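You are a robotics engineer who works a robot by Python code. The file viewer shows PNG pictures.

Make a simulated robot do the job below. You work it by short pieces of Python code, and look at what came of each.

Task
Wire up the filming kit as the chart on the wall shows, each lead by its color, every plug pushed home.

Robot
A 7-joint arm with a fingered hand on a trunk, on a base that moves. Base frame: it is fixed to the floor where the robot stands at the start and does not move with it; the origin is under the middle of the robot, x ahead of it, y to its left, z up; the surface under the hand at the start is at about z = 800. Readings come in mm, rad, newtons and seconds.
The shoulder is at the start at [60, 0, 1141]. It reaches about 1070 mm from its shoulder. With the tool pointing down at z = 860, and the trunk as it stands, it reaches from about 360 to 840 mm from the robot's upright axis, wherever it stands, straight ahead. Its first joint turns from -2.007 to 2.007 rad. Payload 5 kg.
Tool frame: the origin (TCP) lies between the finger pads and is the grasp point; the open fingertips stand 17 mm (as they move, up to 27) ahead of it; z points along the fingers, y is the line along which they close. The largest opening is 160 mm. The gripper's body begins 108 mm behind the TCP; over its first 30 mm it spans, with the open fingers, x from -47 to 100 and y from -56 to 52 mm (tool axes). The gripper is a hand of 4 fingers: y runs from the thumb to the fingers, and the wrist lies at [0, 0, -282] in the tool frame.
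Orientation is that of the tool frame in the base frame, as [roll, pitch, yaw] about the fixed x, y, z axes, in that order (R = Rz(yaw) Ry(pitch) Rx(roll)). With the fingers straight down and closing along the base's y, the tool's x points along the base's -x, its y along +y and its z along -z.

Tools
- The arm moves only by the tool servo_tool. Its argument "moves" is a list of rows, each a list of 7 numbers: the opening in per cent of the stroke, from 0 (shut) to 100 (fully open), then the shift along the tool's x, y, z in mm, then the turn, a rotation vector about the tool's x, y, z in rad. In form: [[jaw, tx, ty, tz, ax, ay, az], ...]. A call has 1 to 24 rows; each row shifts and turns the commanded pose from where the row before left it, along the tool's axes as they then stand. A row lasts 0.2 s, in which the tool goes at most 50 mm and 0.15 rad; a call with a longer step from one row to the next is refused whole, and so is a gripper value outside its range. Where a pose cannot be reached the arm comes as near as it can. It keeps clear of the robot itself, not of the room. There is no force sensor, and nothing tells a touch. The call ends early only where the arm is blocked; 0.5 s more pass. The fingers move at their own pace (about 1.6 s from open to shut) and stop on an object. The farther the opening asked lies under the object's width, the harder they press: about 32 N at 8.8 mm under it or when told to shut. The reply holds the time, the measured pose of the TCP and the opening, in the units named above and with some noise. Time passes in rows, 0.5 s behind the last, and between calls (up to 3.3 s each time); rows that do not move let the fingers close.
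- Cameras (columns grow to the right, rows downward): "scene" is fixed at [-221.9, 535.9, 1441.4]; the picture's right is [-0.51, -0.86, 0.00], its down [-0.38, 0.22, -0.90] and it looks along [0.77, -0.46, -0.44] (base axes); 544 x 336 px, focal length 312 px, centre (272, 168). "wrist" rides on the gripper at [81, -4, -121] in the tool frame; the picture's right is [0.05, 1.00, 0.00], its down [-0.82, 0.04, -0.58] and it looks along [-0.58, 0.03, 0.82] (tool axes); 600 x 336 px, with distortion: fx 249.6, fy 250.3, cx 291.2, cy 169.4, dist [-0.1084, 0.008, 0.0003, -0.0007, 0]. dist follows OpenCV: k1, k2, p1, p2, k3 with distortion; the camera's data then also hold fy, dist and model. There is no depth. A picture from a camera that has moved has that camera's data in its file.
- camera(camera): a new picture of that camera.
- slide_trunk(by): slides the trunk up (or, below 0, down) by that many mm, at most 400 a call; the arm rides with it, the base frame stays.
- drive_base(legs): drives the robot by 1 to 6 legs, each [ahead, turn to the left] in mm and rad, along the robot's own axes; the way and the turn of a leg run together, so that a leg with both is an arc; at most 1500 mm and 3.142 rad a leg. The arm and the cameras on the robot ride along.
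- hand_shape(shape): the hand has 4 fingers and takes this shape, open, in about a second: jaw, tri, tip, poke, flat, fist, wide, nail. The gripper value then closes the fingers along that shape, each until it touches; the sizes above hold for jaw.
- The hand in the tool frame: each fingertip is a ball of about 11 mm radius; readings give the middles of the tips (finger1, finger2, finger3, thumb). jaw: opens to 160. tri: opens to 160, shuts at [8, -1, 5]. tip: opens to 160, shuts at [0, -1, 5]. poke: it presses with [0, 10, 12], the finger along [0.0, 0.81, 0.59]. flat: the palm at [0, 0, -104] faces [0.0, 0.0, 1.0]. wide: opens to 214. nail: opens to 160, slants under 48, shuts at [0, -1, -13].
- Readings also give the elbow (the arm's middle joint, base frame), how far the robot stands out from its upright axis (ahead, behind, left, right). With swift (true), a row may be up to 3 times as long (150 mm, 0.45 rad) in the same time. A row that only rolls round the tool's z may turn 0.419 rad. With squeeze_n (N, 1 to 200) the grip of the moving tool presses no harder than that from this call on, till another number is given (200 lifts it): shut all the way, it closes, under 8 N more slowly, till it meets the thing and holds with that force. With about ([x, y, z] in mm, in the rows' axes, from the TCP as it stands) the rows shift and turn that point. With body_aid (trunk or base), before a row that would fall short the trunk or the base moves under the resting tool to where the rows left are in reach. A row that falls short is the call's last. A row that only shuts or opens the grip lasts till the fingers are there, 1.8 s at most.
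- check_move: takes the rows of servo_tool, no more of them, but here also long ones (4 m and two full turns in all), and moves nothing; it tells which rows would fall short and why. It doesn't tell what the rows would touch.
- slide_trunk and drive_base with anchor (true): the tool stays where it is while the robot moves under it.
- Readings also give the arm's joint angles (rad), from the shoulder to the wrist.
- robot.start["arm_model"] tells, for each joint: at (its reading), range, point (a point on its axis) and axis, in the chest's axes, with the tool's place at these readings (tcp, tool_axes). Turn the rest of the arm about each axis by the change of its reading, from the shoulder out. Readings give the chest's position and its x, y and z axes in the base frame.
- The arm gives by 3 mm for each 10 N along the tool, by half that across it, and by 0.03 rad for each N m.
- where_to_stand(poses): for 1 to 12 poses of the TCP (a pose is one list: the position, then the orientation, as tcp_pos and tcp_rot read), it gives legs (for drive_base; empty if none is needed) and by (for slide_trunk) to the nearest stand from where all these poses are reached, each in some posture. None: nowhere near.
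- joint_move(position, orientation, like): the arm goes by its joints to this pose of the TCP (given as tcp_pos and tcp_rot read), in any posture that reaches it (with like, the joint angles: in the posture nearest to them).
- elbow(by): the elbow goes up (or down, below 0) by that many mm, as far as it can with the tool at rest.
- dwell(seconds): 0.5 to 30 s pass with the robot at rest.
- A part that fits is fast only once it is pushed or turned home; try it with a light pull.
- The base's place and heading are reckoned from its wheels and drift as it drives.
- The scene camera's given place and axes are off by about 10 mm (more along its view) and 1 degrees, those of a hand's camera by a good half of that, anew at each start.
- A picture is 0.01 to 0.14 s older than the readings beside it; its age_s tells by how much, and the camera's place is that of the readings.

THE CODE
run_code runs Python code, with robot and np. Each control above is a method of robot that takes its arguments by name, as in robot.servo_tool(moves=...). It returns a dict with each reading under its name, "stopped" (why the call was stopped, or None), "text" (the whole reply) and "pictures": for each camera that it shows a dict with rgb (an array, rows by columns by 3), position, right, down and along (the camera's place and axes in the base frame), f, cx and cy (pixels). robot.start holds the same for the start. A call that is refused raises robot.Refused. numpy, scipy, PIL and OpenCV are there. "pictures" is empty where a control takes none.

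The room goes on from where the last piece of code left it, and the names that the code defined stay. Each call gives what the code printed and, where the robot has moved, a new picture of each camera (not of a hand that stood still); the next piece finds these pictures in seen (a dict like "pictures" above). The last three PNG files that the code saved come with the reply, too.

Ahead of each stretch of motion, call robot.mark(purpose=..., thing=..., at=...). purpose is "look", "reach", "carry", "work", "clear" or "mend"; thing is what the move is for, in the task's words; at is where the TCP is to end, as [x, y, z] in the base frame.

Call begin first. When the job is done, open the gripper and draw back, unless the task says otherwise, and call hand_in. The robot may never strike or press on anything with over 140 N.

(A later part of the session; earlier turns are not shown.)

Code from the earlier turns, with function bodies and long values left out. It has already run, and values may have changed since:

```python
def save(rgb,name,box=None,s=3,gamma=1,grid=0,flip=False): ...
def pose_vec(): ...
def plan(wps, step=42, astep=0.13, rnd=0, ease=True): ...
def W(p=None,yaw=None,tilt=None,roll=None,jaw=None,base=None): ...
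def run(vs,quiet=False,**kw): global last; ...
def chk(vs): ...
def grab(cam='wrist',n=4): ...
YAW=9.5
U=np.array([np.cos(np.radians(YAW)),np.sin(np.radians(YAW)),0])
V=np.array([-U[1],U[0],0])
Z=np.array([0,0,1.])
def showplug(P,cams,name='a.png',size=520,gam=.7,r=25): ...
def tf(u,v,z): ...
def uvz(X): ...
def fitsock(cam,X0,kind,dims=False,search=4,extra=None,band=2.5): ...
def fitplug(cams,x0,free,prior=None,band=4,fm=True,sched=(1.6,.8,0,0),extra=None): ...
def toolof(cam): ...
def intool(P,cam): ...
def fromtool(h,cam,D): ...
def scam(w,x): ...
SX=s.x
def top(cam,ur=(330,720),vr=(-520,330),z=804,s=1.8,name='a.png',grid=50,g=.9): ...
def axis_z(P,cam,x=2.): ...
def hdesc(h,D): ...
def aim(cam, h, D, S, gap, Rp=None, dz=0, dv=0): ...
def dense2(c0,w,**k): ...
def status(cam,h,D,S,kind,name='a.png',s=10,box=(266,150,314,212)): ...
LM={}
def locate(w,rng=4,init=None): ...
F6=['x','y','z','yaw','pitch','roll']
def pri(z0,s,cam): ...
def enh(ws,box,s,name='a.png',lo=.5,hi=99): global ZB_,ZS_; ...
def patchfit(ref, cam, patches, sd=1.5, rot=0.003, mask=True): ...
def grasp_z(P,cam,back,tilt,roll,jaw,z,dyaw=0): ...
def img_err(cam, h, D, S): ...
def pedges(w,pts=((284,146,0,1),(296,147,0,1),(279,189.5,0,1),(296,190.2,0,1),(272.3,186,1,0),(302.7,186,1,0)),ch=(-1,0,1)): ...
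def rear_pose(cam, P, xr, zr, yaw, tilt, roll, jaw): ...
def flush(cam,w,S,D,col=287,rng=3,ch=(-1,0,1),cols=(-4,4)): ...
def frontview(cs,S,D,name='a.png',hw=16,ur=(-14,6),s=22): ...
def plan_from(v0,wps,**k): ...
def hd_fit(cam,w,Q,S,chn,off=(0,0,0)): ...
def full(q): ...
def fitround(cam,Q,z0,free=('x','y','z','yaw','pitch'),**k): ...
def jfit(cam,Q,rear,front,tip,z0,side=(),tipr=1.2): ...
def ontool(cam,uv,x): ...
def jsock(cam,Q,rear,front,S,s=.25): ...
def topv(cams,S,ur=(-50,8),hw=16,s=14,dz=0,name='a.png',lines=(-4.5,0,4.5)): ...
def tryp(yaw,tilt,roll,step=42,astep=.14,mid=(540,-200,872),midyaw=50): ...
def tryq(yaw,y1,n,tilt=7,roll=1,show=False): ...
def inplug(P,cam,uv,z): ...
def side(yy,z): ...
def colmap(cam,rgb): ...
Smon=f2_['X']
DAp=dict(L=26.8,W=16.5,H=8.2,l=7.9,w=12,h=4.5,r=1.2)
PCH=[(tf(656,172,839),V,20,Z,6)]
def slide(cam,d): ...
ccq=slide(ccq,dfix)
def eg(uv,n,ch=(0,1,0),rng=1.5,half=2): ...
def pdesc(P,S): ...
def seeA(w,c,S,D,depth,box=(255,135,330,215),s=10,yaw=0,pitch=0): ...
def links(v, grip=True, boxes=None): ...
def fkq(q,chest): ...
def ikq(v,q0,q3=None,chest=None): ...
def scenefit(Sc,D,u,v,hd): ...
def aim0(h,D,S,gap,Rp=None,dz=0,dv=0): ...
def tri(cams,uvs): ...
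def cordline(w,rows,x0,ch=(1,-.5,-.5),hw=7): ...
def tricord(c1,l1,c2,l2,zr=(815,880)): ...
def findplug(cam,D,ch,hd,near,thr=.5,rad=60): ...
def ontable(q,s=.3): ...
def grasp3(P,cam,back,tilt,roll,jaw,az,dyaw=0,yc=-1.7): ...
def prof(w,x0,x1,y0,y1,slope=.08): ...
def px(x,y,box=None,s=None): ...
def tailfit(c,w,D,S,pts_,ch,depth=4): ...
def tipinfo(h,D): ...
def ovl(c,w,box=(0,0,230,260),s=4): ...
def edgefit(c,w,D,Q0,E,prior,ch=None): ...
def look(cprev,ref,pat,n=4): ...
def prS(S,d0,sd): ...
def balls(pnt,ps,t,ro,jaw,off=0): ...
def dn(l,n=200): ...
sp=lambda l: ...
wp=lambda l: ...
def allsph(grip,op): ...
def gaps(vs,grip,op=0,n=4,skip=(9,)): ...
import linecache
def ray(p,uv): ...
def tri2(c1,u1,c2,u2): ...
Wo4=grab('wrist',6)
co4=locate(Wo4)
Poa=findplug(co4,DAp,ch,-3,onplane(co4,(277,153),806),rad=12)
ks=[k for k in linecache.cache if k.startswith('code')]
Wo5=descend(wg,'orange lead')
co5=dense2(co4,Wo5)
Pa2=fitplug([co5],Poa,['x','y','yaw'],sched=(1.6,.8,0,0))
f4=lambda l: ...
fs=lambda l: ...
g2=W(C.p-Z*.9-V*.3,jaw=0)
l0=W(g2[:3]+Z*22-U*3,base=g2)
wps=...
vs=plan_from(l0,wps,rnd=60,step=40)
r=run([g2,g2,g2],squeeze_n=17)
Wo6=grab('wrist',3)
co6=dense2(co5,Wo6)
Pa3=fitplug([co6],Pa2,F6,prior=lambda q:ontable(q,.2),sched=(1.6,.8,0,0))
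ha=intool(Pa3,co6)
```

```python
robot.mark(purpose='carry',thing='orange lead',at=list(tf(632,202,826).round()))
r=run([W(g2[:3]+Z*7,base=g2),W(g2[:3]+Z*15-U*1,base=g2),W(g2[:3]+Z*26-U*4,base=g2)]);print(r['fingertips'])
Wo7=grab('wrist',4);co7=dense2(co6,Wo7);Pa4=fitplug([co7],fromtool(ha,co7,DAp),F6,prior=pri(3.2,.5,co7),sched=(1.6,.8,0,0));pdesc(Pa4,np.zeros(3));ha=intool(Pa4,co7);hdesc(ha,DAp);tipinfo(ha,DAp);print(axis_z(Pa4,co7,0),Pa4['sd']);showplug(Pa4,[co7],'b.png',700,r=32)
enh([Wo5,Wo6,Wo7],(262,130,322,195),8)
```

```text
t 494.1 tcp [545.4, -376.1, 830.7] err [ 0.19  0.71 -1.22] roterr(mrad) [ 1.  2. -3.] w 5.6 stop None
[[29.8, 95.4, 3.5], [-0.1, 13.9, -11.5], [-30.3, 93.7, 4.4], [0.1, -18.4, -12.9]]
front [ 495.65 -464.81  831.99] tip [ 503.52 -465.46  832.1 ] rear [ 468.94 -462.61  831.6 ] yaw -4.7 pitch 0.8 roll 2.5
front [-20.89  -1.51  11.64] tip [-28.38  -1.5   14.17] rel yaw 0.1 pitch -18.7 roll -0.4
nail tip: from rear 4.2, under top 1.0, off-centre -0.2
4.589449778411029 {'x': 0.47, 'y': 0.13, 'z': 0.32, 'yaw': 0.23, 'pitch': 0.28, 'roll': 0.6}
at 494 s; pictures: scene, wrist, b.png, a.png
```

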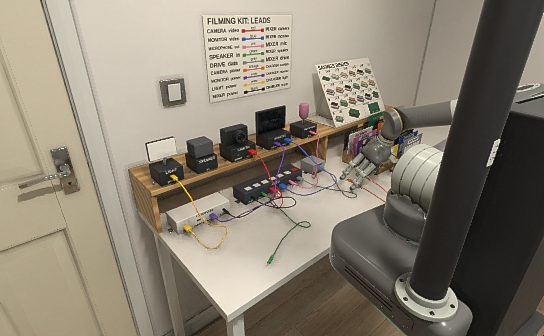

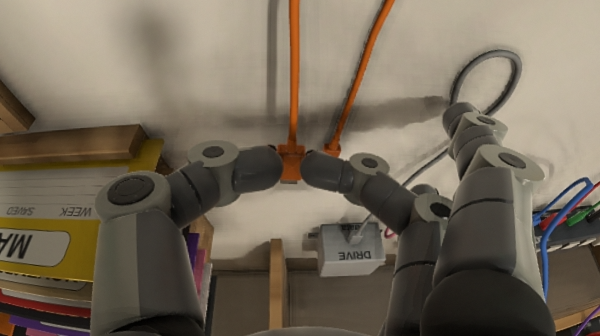

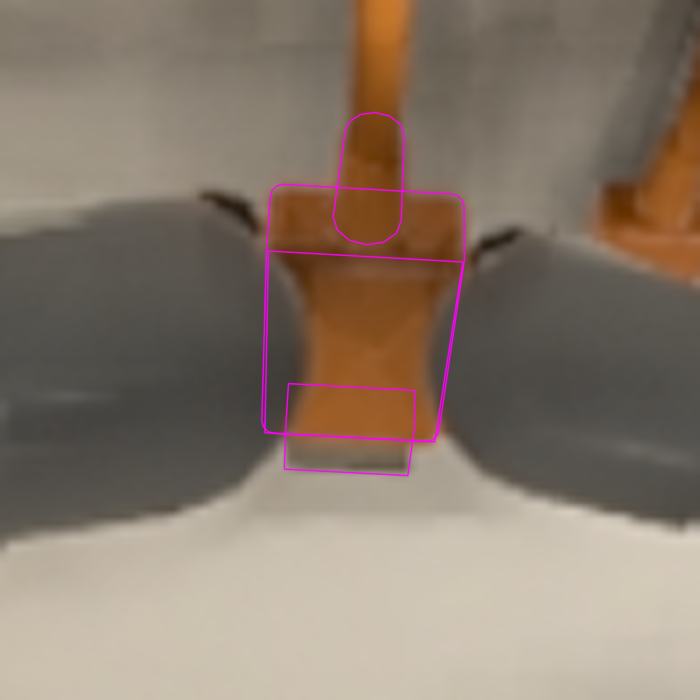

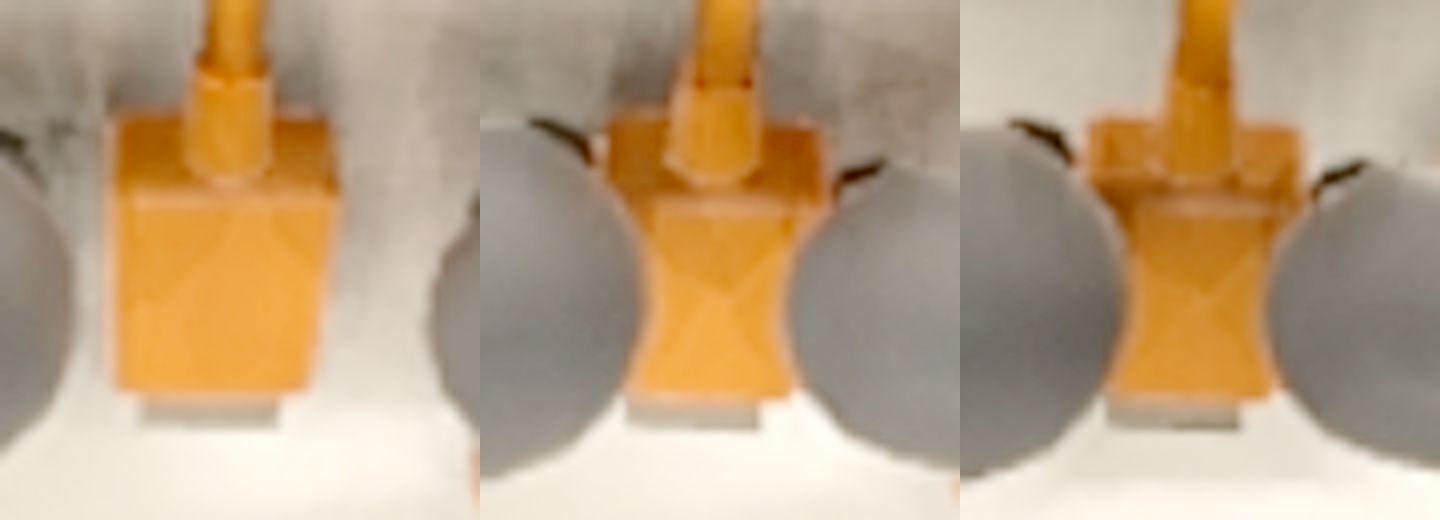

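```python
r=run(plan(wps,rnd=60,step=40))
Wo8=grab('wrist',3);Sc=scam(grab('scene',8),SX);top(Sc,name='b.png',ur=(280,740),vr=(-560,330),s=1.6);enh([Wo7,Wo8],(262,130,322,195),8);save(Sc['rgb'],'c.png',(140,120,400,320),5,.8)
```

```text
t 499.0 tcp [334.8, 273.1, 1005.7] err [ 0.43 -0.84  0.7 ] roterr(mrad) [-1.  0.  1.] w 5.5 stop None
at 499 s; pictures: scene, wrist, b.png, a.png, c.png
```

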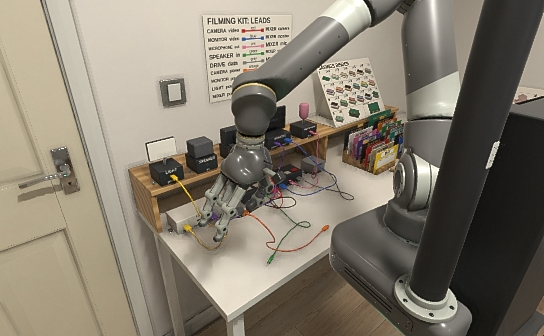

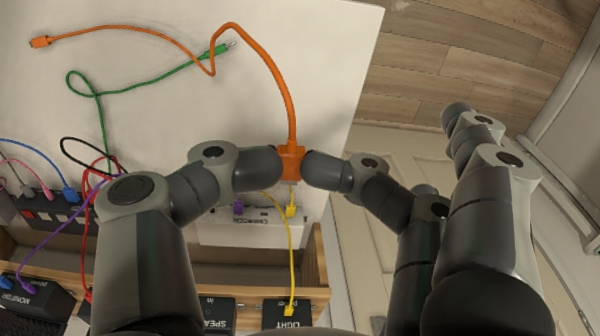

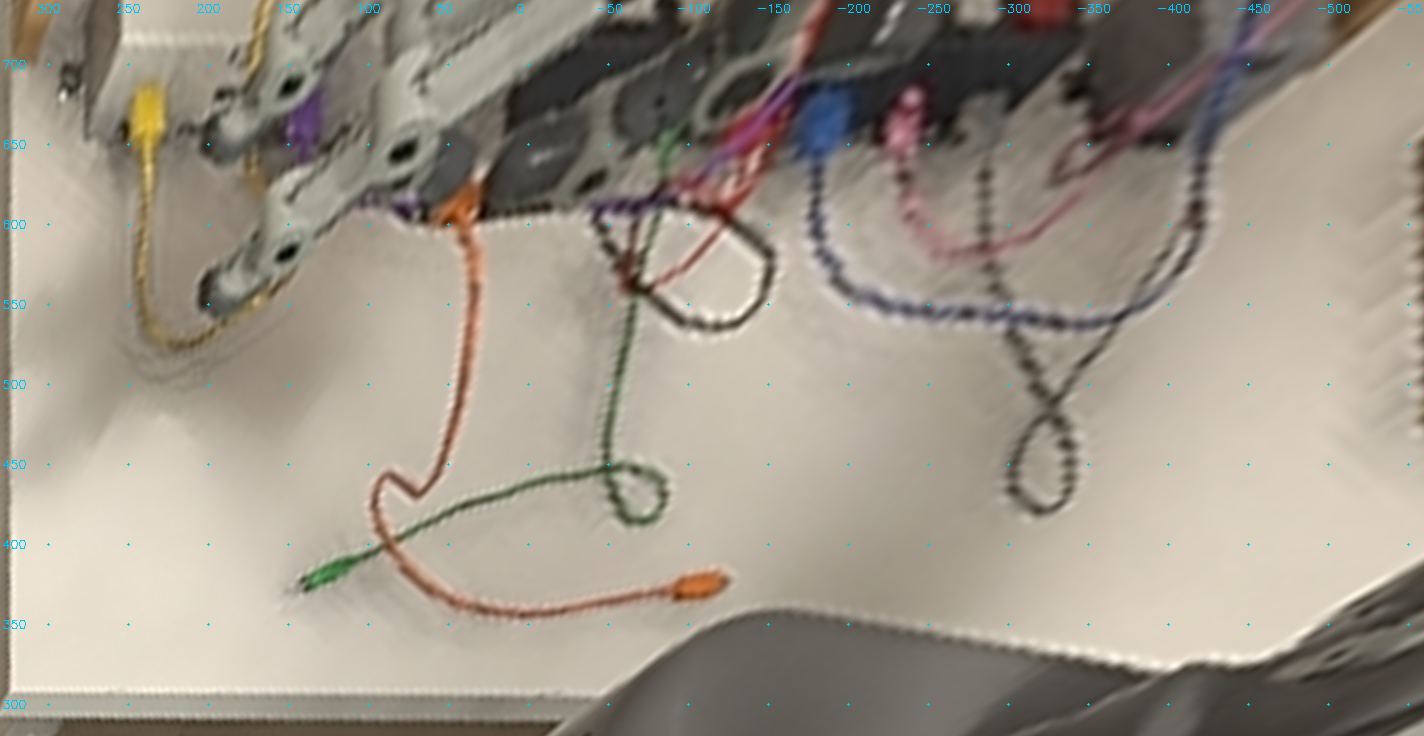

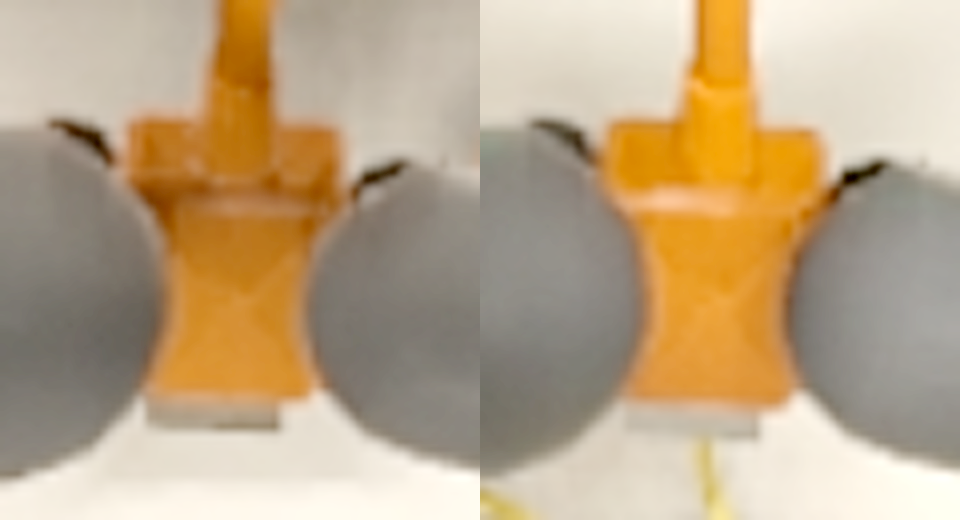

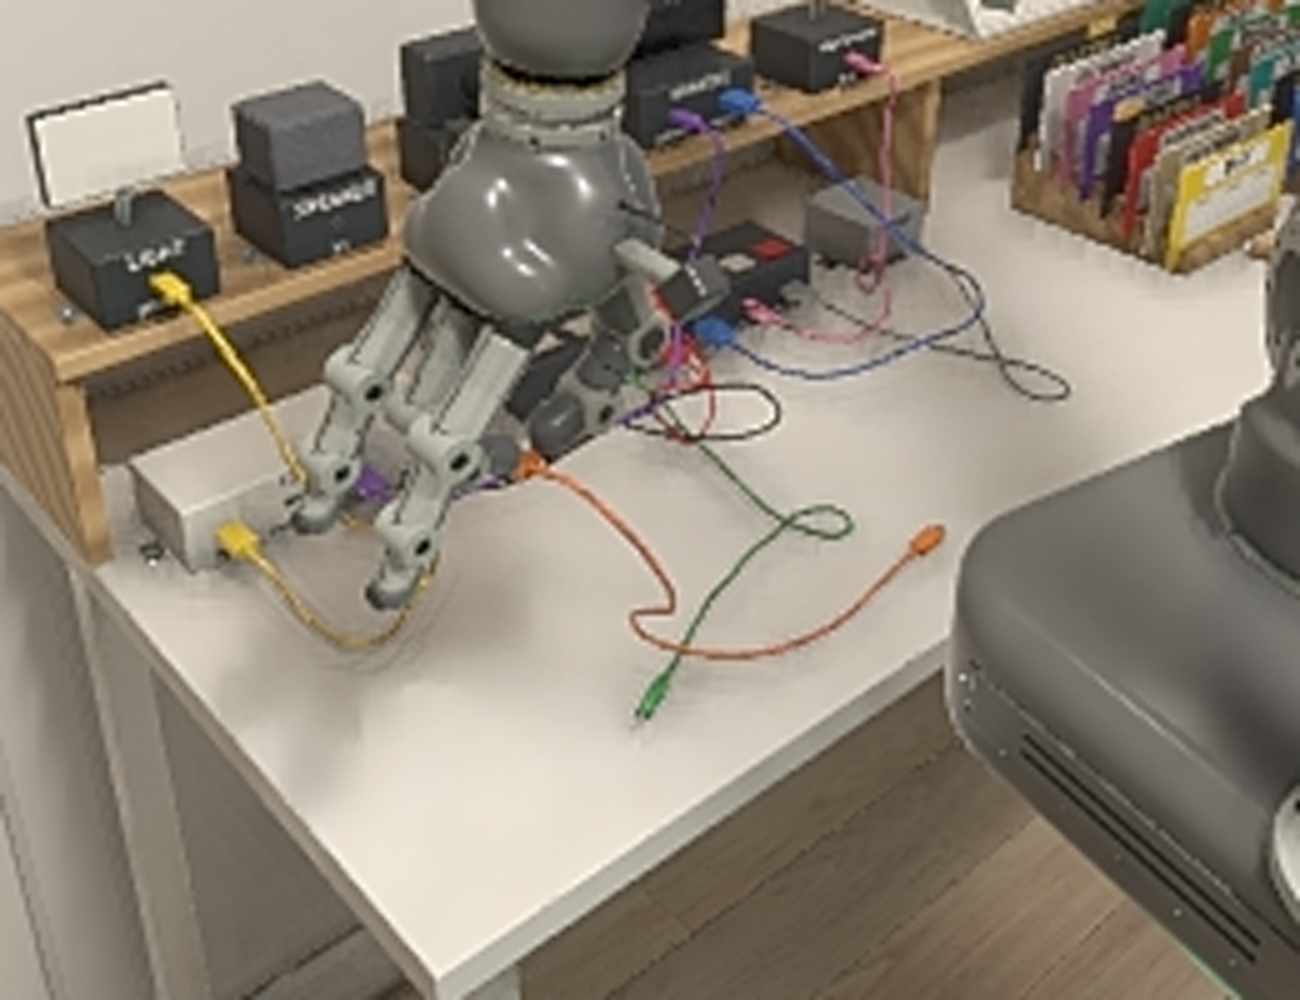

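```python
Scc=LM['chgcam']['X'].copy()
co8=locate(Wo8)
vp=aim0(ha,DAp,Scc,16,dz=3);print(uvz(vp[:3]),vp[3:]-[YAW,0,0,0],gaps(vp,True,7,n=6))
va=W(tf(555,193,888),vp[3],vp[4],vp[5]+1);print(gaps([pose_vec(),va],True,7));vs=plan([W(tf(470,203,950),YAW+1,15,2),va],rnd=40);chk(vs+[vp])
run(vs)
Wa1=grab('wrist',6);ca1=locate(Wa1);print(ca1['n'],ca1['d'],uvz(toolof(ca1)[0]))
c2=patchfit(ccq,ca1,PCH,mask=True,rot=.001,sd=1.5);print(c2['ncc'],c2['dev']);save(Wa1['rgb'],'a.png',None,2.5,.7)
```

```text
[608.28 203.41 831.86] [-0.08 18.66  0.45  0.  ] [(-5, 'palm', 'yellow'), (13, 'f2+', 19), (13, 'th+', 20), (17, 'f3+', 1), (41, 'thk1+', 18), (74, 'f3k2+', 3)]
[(14, 'f2+', 'yellow'), (70, 'f3', 19), (75, 'f3', 1), (85, 'th', 20)]
every row is in reach
fingertips at the last pose, as now bent (base frame): [[524.0, 391.0, 820.0], [560.0, 315.0, 844.0], [580.0, 399.0, 839.0], [565.0, 283.0, 845.0]]
t 501.2 tcp [514.4, 283.0, 887.8] err [-1.13  1.05 -0.2 ] roterr(mrad) [2. 3. 4.] w 5.5 stop None
7 [-0.    0.   -0.   -0.11 -1.26 -0.01] [554.17 192.95 889.05]
[] [0. 0. 0.]
at 501 s; pictures: scene, wrist, a.png
```

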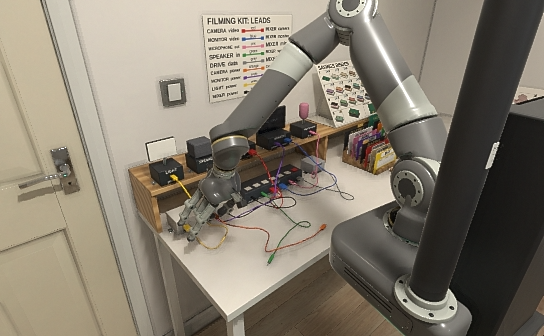

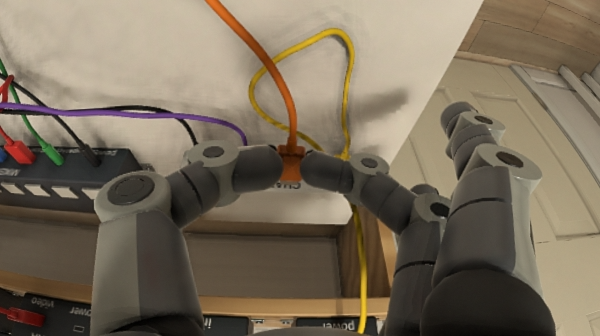

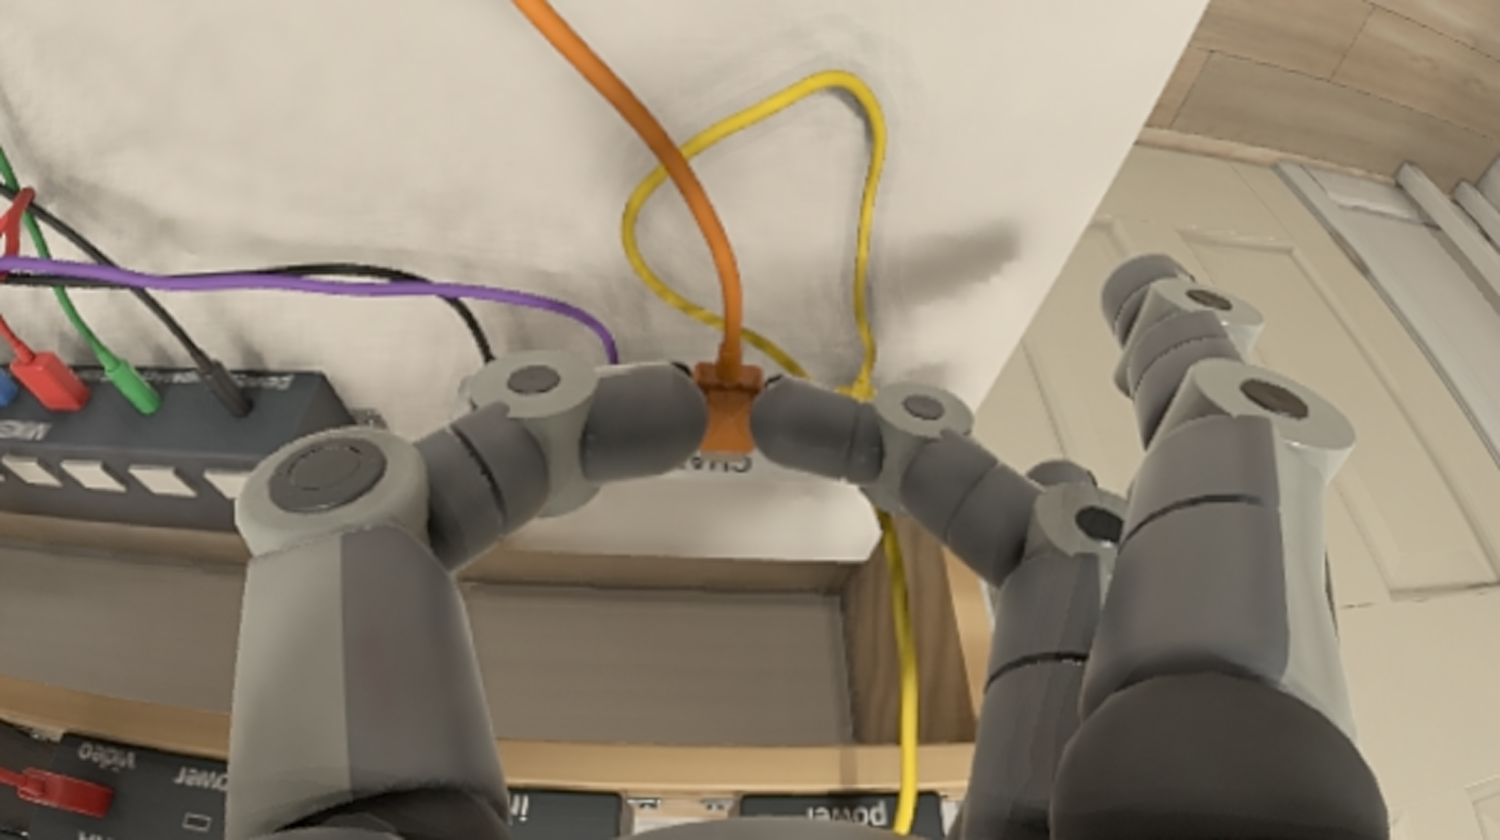

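```python
vp=aim0(ha,DAp,Scc,17,dz=3,dv=-1)
run(plan([W(tf(594,195,868),base=vp),vp],rnd=15,step=24))
Wa2=grab('wrist',8);ca2=locate(Wa2);print(ca2['n'],ca2['d'],uvz(toolof(ca2)[0]))
c2=patchfit(ccq,ca2,PCH,mask=False,rot=.001,sd=1.5);print(c2['ncc'],c2['dev']);save(Wa2['rgb'],'b.png',None,2.5,.7)
enh([Wa2],(255,135,330,225),10)
print([np.round(uvz(np.array(p).reshape(-1,3).mean(0))) if hasattr(p,'shape') else p for p in PCH])
```

```text
t 502.6 tcp [565.1, 299.8, 834.6] err [-0.45 -0.06  2.74] roterr(mrad) [ 1. -2.  2.] w 5.5 stop None
0 [ 0.    0.    0.   -0.87  0.26  0.16] [607.64 202.02 834.44]
[0.9] [-1.34 -2.13 -1.11]
[(array([618.62, 277.91, 839.  ]), array([-0.17,  0.99,  0.  ]), 20, array([0., 0., 1.]), 6)]
at 503 s; pictures: scene, wrist, b.png, a.png
```

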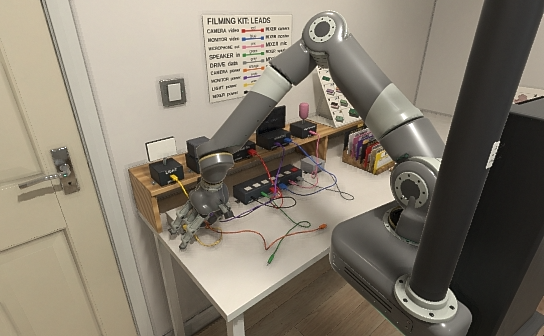

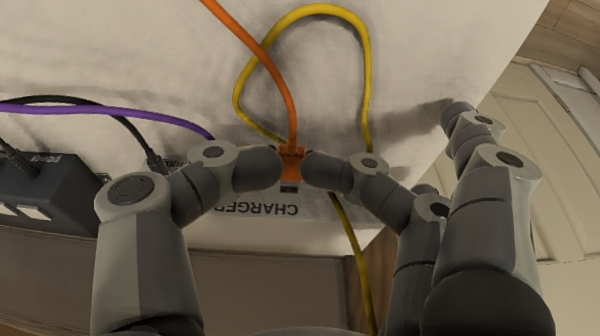

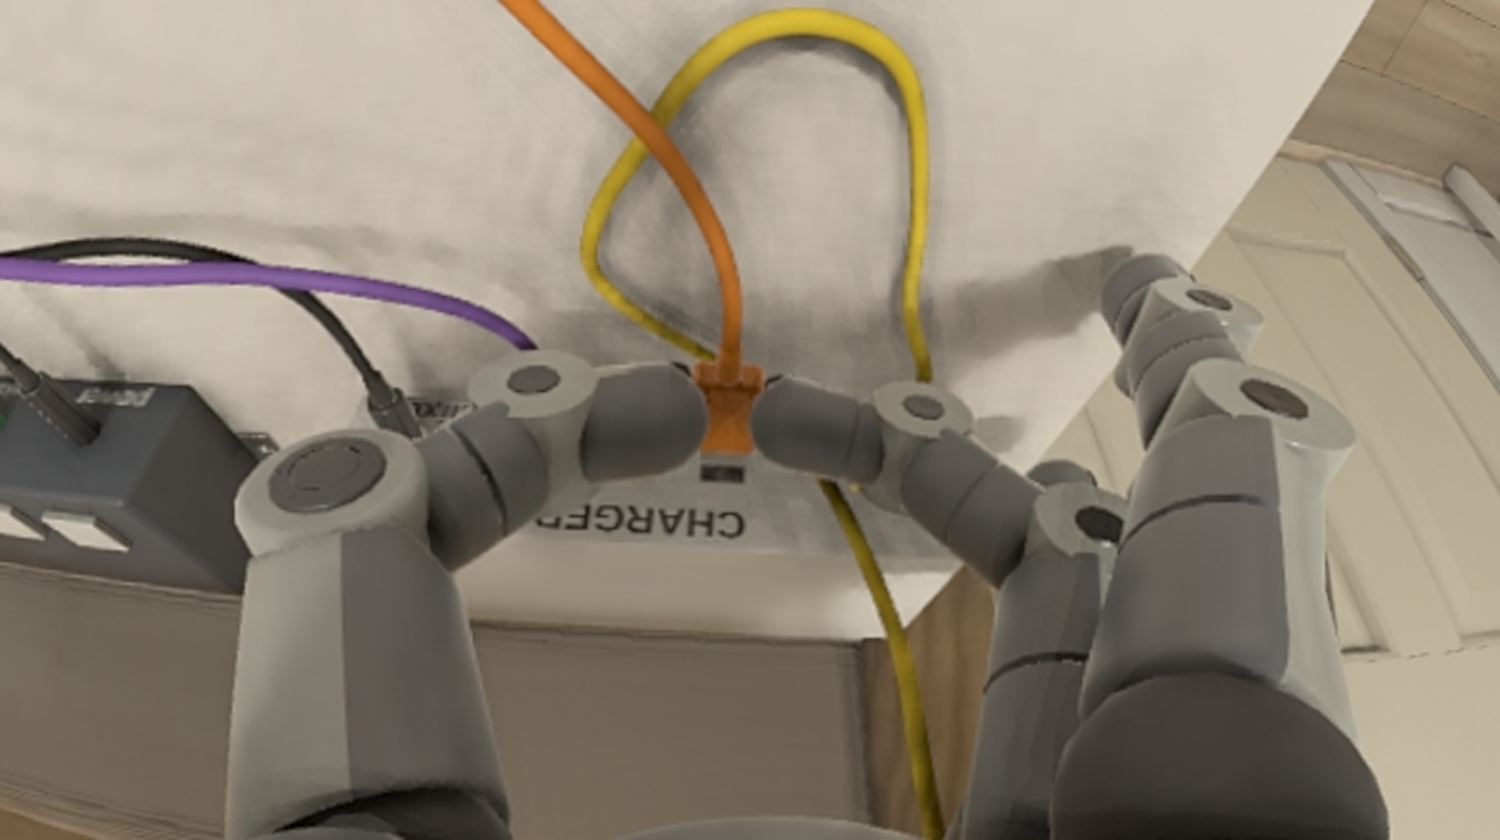

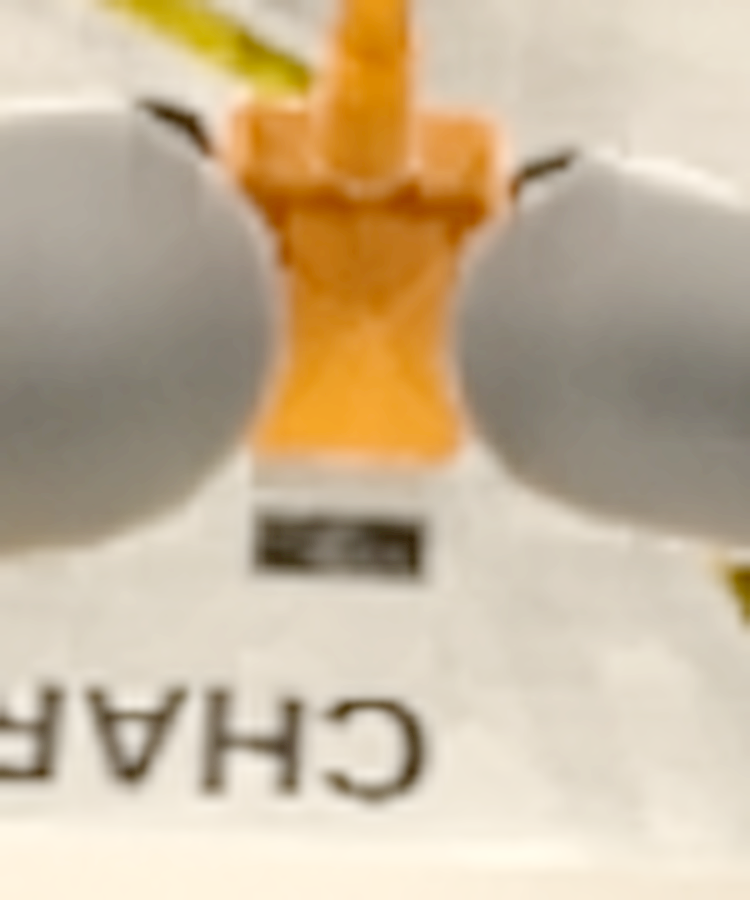

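```python
for c_ in(ca2,c2):
    F=fitsock(c_,Scc,'A');print(uvz(F['X']),F['r2'],F['uv'],F['cf'].round())
print(uvz(Smon),uvz(toolof(ccq)[0]),ccq['rd']['tcp_pos'],uvz(np.array(ccq['rd']['tcp_pos'])))
F=fitsock(c2,Scc,'A');Sa=F['X']
for z0 in(2.5,3.5,4.5):
    P_=fitplug([c2],fromtool(ha,c2,DAp),F6,prior=pri(z0,.1,c2),sched=(.8,0,0));h_=intool(P_,c2);hdesc(h_,DAp);tipinfo(h_,DAp);pdesc(P_,Sa);print(P_['rms'])
    if z0==3.5: ha2=h_
status(c2,ha2,DAp,Sa,'A',box=(262,135,322,205),s=11);
```

```text
[655.7  201.63 826.47] 0.9641341184440285 [288.57 188.97] [81. -3. 14. 60. 20.]
[655.7  201.48 817.48] 0.4141565165682288 [291.31 181.41] [51. 17. -9. 74. 66.]
[655.7  151.98 824.43] [606.02 145.7  833.96] [576.2, 245.7, 832.9] [608.85 147.23 832.9 ]
front [-19.92  -2.79   8.99] tip [-27.48  -3.12  11.23] rel yaw -2.5 pitch -16.5 roll 0.3
nail tip: from rear 6.0, under top 2.4, off-centre 0.3
front [-27.65  -4.36  13.75] tip [-19.76  -4.69  14.07] rear [601.3  198.24 830.14] yaw -2.4 pitch 2.3 roll 1.6
0.8070411674618729
front [-20.73  -2.69  10.03] tip [-28.32  -3.    12.21] rel yaw -2.3 pitch -16.0 roll 0.4
nail tip: from rear 5.0, under top 1.5, off-centre 0.2
front [-26.54  -4.25  13.03] tip [-18.65  -4.56  13.41] rear [602.41 198.29 829.2 ] yaw -2.3 pitch 2.8 roll 1.7
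0.8049315131982562
front [-21.56  -2.51  11.07] tip [-29.17  -2.78  13.19] rel yaw -2.0 pitch -15.6 roll 0.3
nail tip: from rear 3.9, under top 0.5, off-centre 0.1
front [-25.42  -4.06  12.32] tip [-17.54  -4.33  12.76] rear [603.54 198.32 828.28] yaw -2.0 pitch 3.2 roll 1.4
0.7942267538316834
tip - socket (u,v,z) [-18.66  -4.55  13.41] yaw -2.3 pitch 2.8 roll 1.7
at 503 s; pictures: a.png
```

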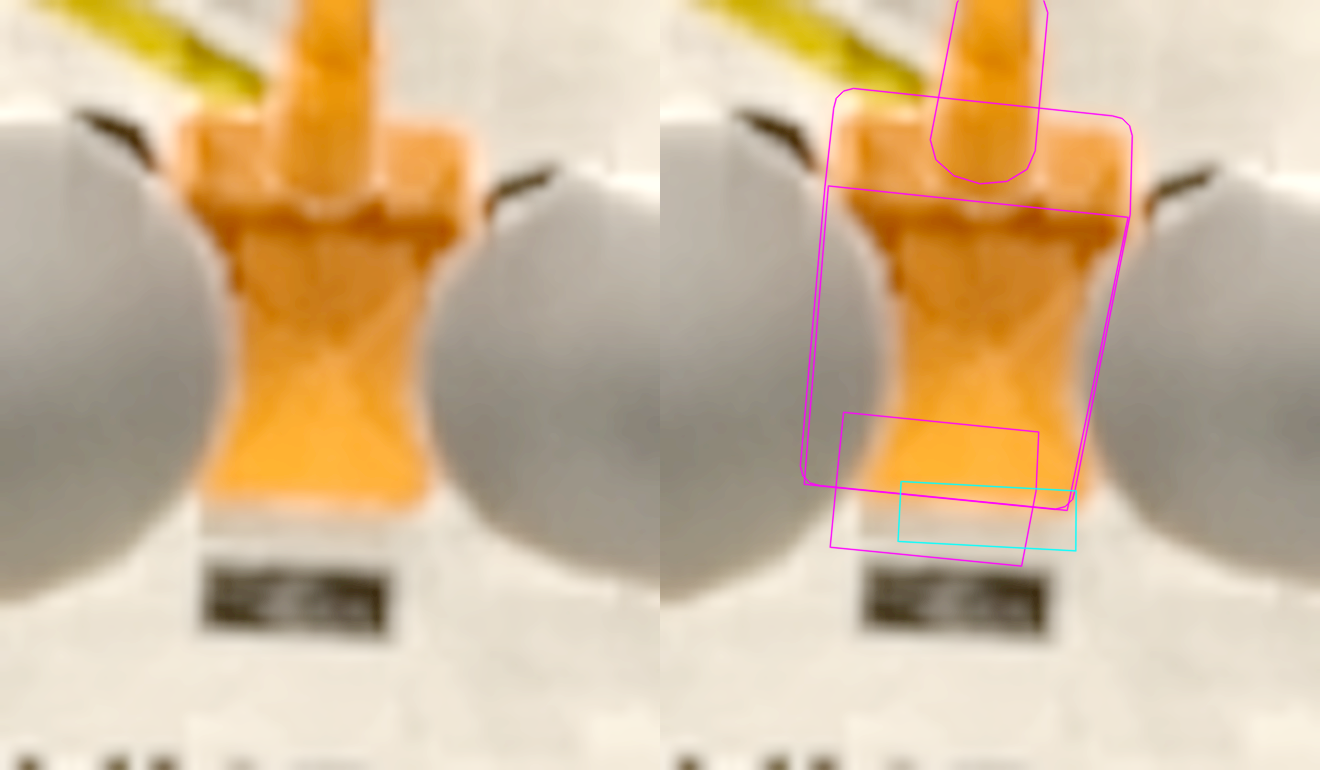

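```python
F=fitsock(c2,tf(655.7,199.5,824.5),'A',search=0);Sa=F['X'];print(uvz(Sa),F['r2'],F['uv'])
for c_,w_ in((co7,Wo7),(co8,Wo8)):
    P_=fitplug([c_],fromtool(ha,c_,DAp),F6,prior=pri(3.6,.1,c_),sched=(.8,0,0));h_=intool(P_,c_);hdesc(h_,DAp);tipinfo(h_,DAp);print(P_['rms'])
ha2=h_
enh([Wo7,Wo8,Wa2],(268,138,316,194),10,'b.png')
status(c2,ha2,DAp,Sa,'A',box=(262,135,322,205),s=11);
```

```text
[655.7  199.55 824.53] 0.9643277567771942 [288.58 188.97]
front [-20.66  -1.53  11.34] tip [-28.14  -1.52  13.89] rel yaw 0.1 pitch -18.8 roll -0.4
nail tip: from rear 4.5, under top 1.3, off-centre -0.2
0.6565588259019752
front [-21.5   -1.45  11.68] tip [-28.97  -1.42  14.25] rel yaw 0.2 pitch -18.9 roll 0.2
nail tip: from rear 3.6, under top 1.3, off-centre -0.2
0.7414451101974775
tip - socket (u,v,z) [-17.38  -1.03   4.65] yaw 0.2 pitch -0.1 roll 0.6
at 503 s; pictures: b.png, a.png
```

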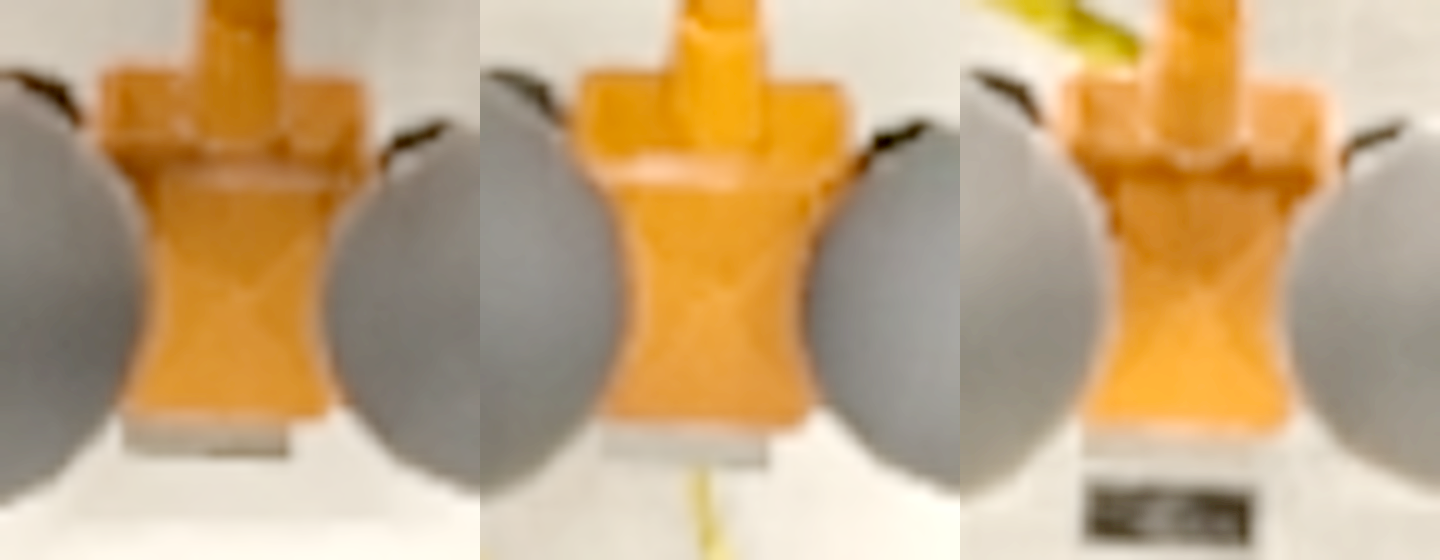

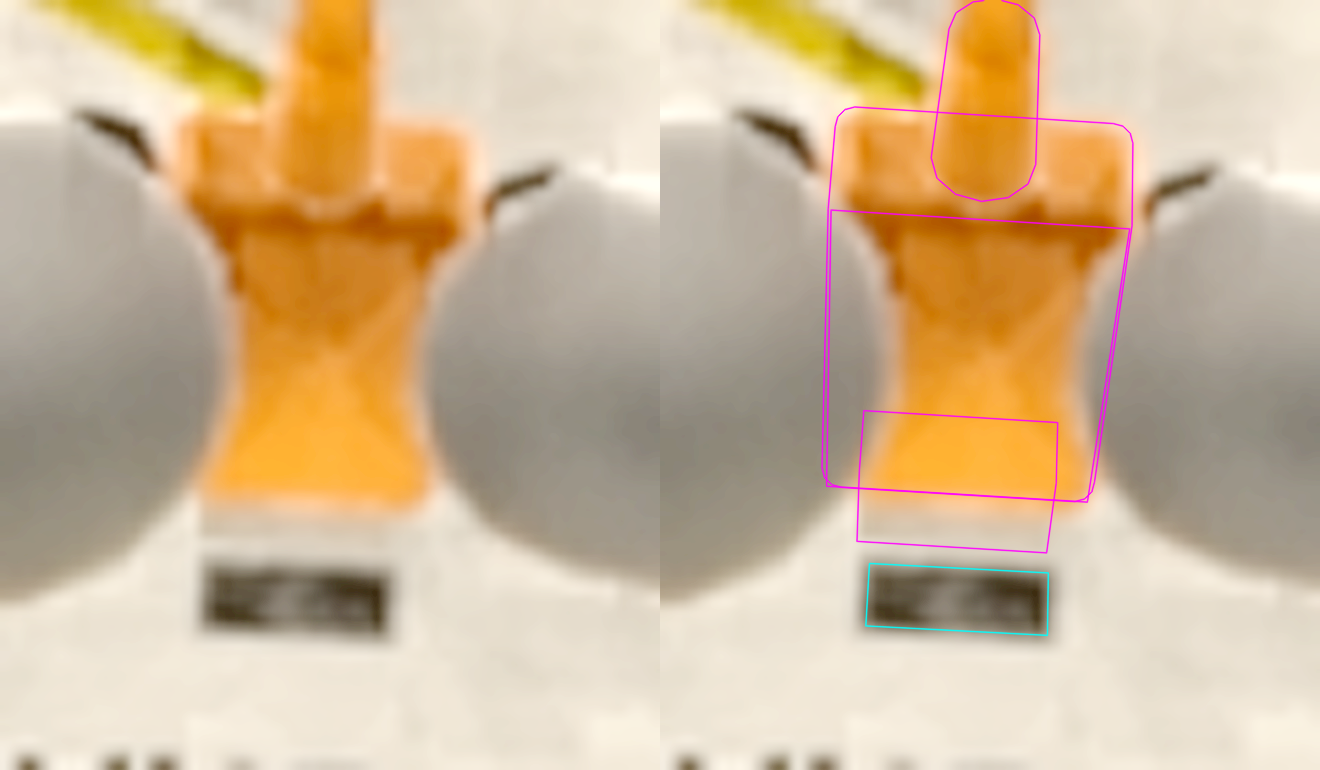

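```python
B=(268,138,316,194);p_=lambda x,y:px(x,y,B,10)
E=dict(rb=[p_(140,80),p_(340,89)],rt=[p_(150,165),p_(330,175)],ft=[p_(160,425),p_(300,432)],tip=[p_(170,461),p_(270,466)],l=[p_(110,150)],r=[p_(370,150)],nl=[p_(125,445)],nr=[p_(298,452)])
P_,ha3=edgefit(c2,Wa2,DAp,fromtool(ha2,c2,DAp),E,lambda q:pri(3.0,.1,c2)(q)+[(q['roll']-.5)/1.,(q['pitch']-.5)/1.5]);pdesc(P_,Sa)
ha3=(ha3[0],ha3[1]);ca2b=c2;refA=c2
PCA=[(tf(655.7,186,839),V,17,Z,5.5)]
va=aim(c2,ha3,DAp,Sa,4,dz=1.2);print(uvz(va[:3]),va[3:]-[YAW,0,0,0],gaps(va,True,7))
```

```text
front [-21.48  -1.12  11.42] tip [-28.92  -1.09  14.08] rel yaw 0.2 pitch -19.6 roll -0.5
nail tip: from rear 3.7, under top 1.8, off-centre -0.5
[-2.5 -1.9  2.3  2.2 -1.8 -1.8  2.   2.   4.1 -3.9  0.1 -0.4  0.6 -0.6 -0.9] {'x': 0.17, 'y': 0.13, 'z': 0.15, 'yaw': 0.31, 'pitch': 0.29, 'roll': 0.69}
front [-25.38  -0.74   4.91] tip [-17.49  -0.71   4.8 ] rear [603.52 198.7  829.81] yaw 0.2 pitch -0.8 roll -0.1
[620.72 203.23 827.83] [-0.29 19.44  0.52  0.  ] [(-1, 'palm', 'yellow'), (5, 'f2+', 19), (5, 'th+', 20), (8, 'f3+', 1)]
at 503 s; pictures: none, as the robot has not moved
```

```python
hA=((ha2[0]+ha3[0])/2+[0.3,0,-.3],ha2[1])
va=aim(c2,hA,DAp,Sa,4,dz=1.0)
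robot.mark(purpose='work',thing='orange plug into CHARGER camera',at=list(tf(633,202,827).round()))
run(plan([va],step=8,ease=False))
Wa3,ca3=look(c2,refA,PCA,6);status(ca3,hA,DAp,Sa,'A',box=(262,135,322,205),s=11);
```

```text
t 503.5 tcp [579.0, 301.7, 828.4] err [ 0.   -1.45  0.58] roterr(mrad) [ 1. -0. -1.] w 5.5 stop None
[0.95] tip moved [17.09  0.63 -5.54] off [ 2.32 -2.92 -0.04] rep [-0.2 -1.4  0.6] f3 (array([654.4, 293.9, 833.6]), np.float64(-9.5)) w 5.5
tip - socket (u,v,z) [-0.7  -0.59 -0.47] yaw -0.4 pitch 0.1 roll 0.2
at 504 s; pictures: scene, wrist, a.png
```

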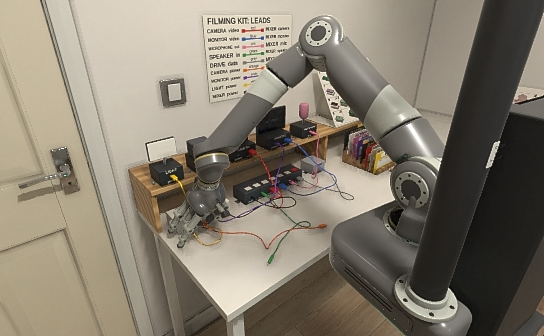

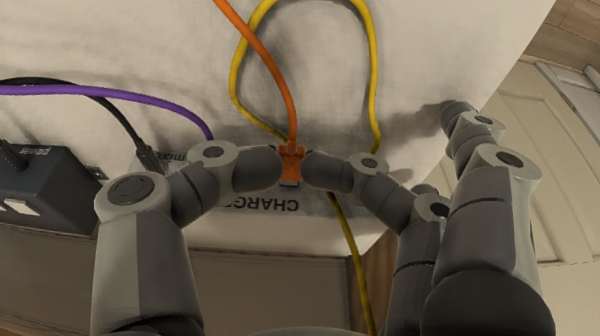

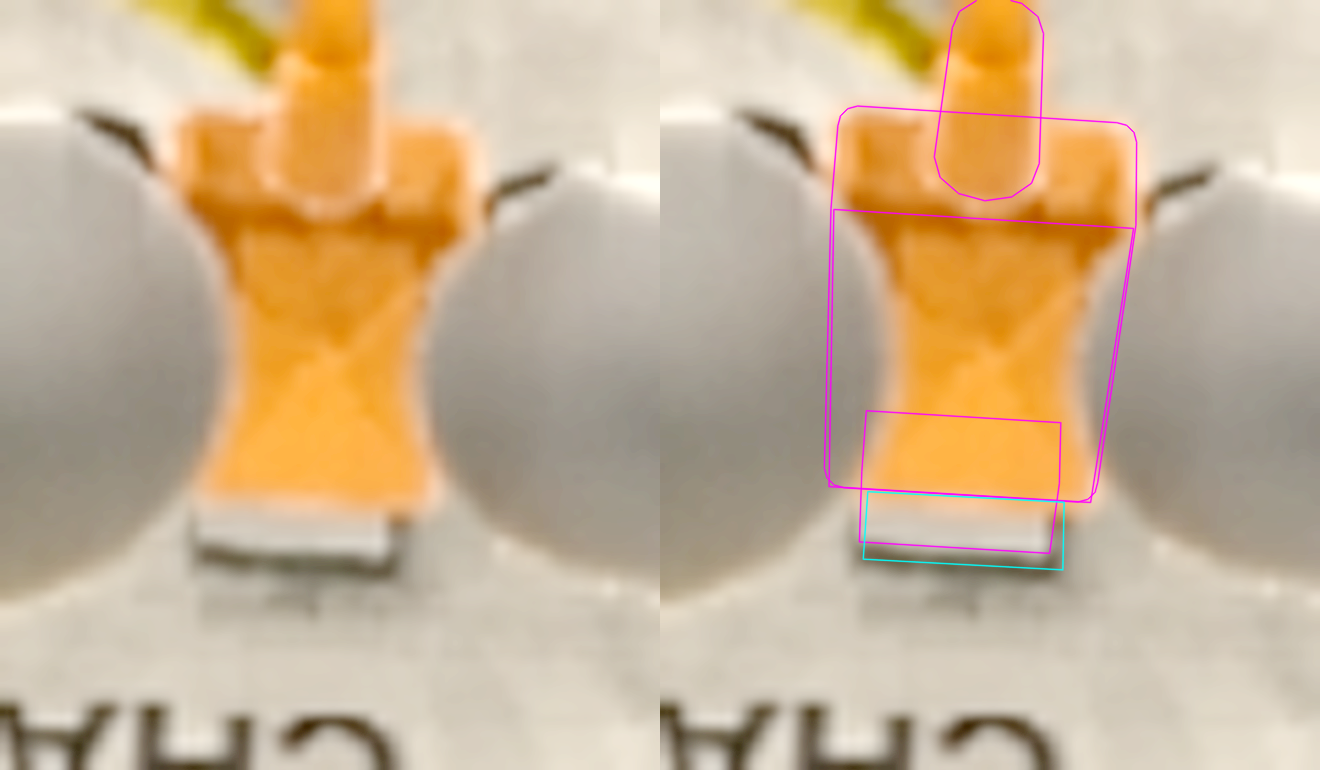

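```python
v0=pose_vec()
run([W(v0[:3]+U*2.5+V*.5-Z*.7,yaw=v0[3]+.3),W(v0[:3]+U*6+V*.5-Z*1.3,yaw=v0[3]+.3)])
Wa4,ca4=look(ca3,refA,PCA,5);status(ca4,hA,DAp,Sa,'A',box=(262,135,322,205),s=11);
```

```text
t 504.2 tcp [583.1, 305.6, 828.3] err [-1.73  0.97  1.78] roterr(mrad) [1. 2. 3.] w 5.5 stop None
[0.93] tip moved [ 4.63  2.22 -1.9 ] off [ 0.94 -1.2  -0.64] rep [-1.6  1.2  1.8] f3 (array([658.7, 296.3, 831.4]), np.float64(-13.8)) w 5.5
tip - socket (u,v,z) [ 3.92  1.73 -2.41] yaw -0.2 pitch 0.0 roll 0.0
at 504 s; pictures: scene, wrist, a.png
```

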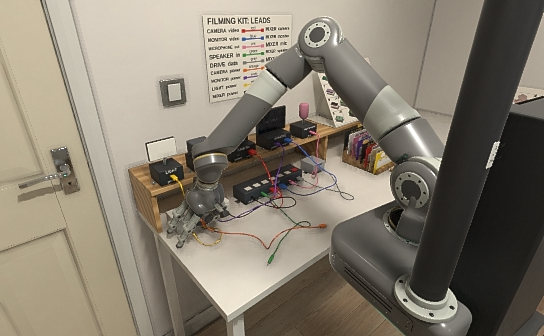

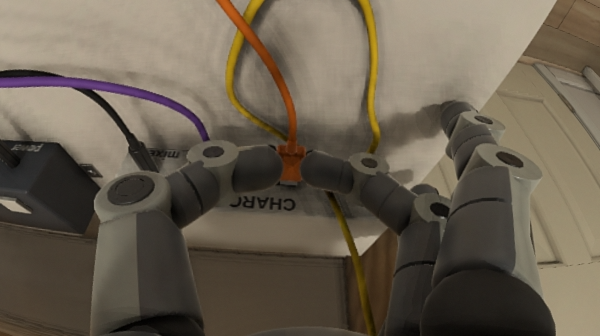

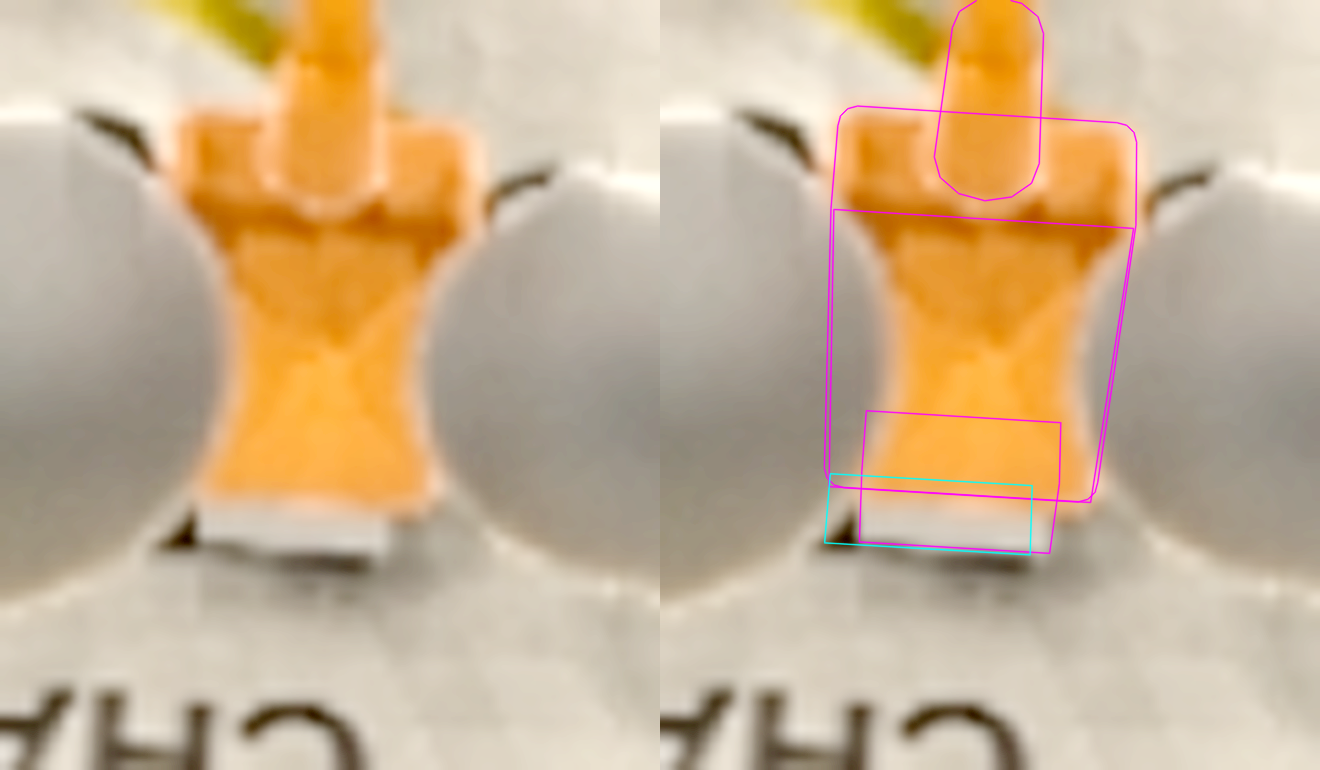

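```python
v0=pose_vec()
run([W(v0[:3]-U*1.6-V*1.0),W(v0[:3]-U*1.0-V*1.9)])
Wa5,ca5=look(ca4,refA,PCA,5);status(ca5,hA,DAp,Sa,'A',box=(262,135,322,205),s=11);
```

```text
t 505.2 tcp [583.8, 303.5, 828.8] err [-0.36  0.91  2.28] roterr(mrad) [1. 2. 3.] w 5.3 stop None
[0.95] tip moved [-0.35 -1.91  0.98] off [ 1.58 -1.21  0.34] rep [-0.2  1.   2.3] f3 (array([658.5, 294.3, 832.4]), np.float64(-13.6)) w 5.3
tip - socket (u,v,z) [ 3.54 -0.21 -1.58] yaw -0.2 pitch -0.3 roll 0.1
at 505 s; pictures: scene, wrist, a.png
```

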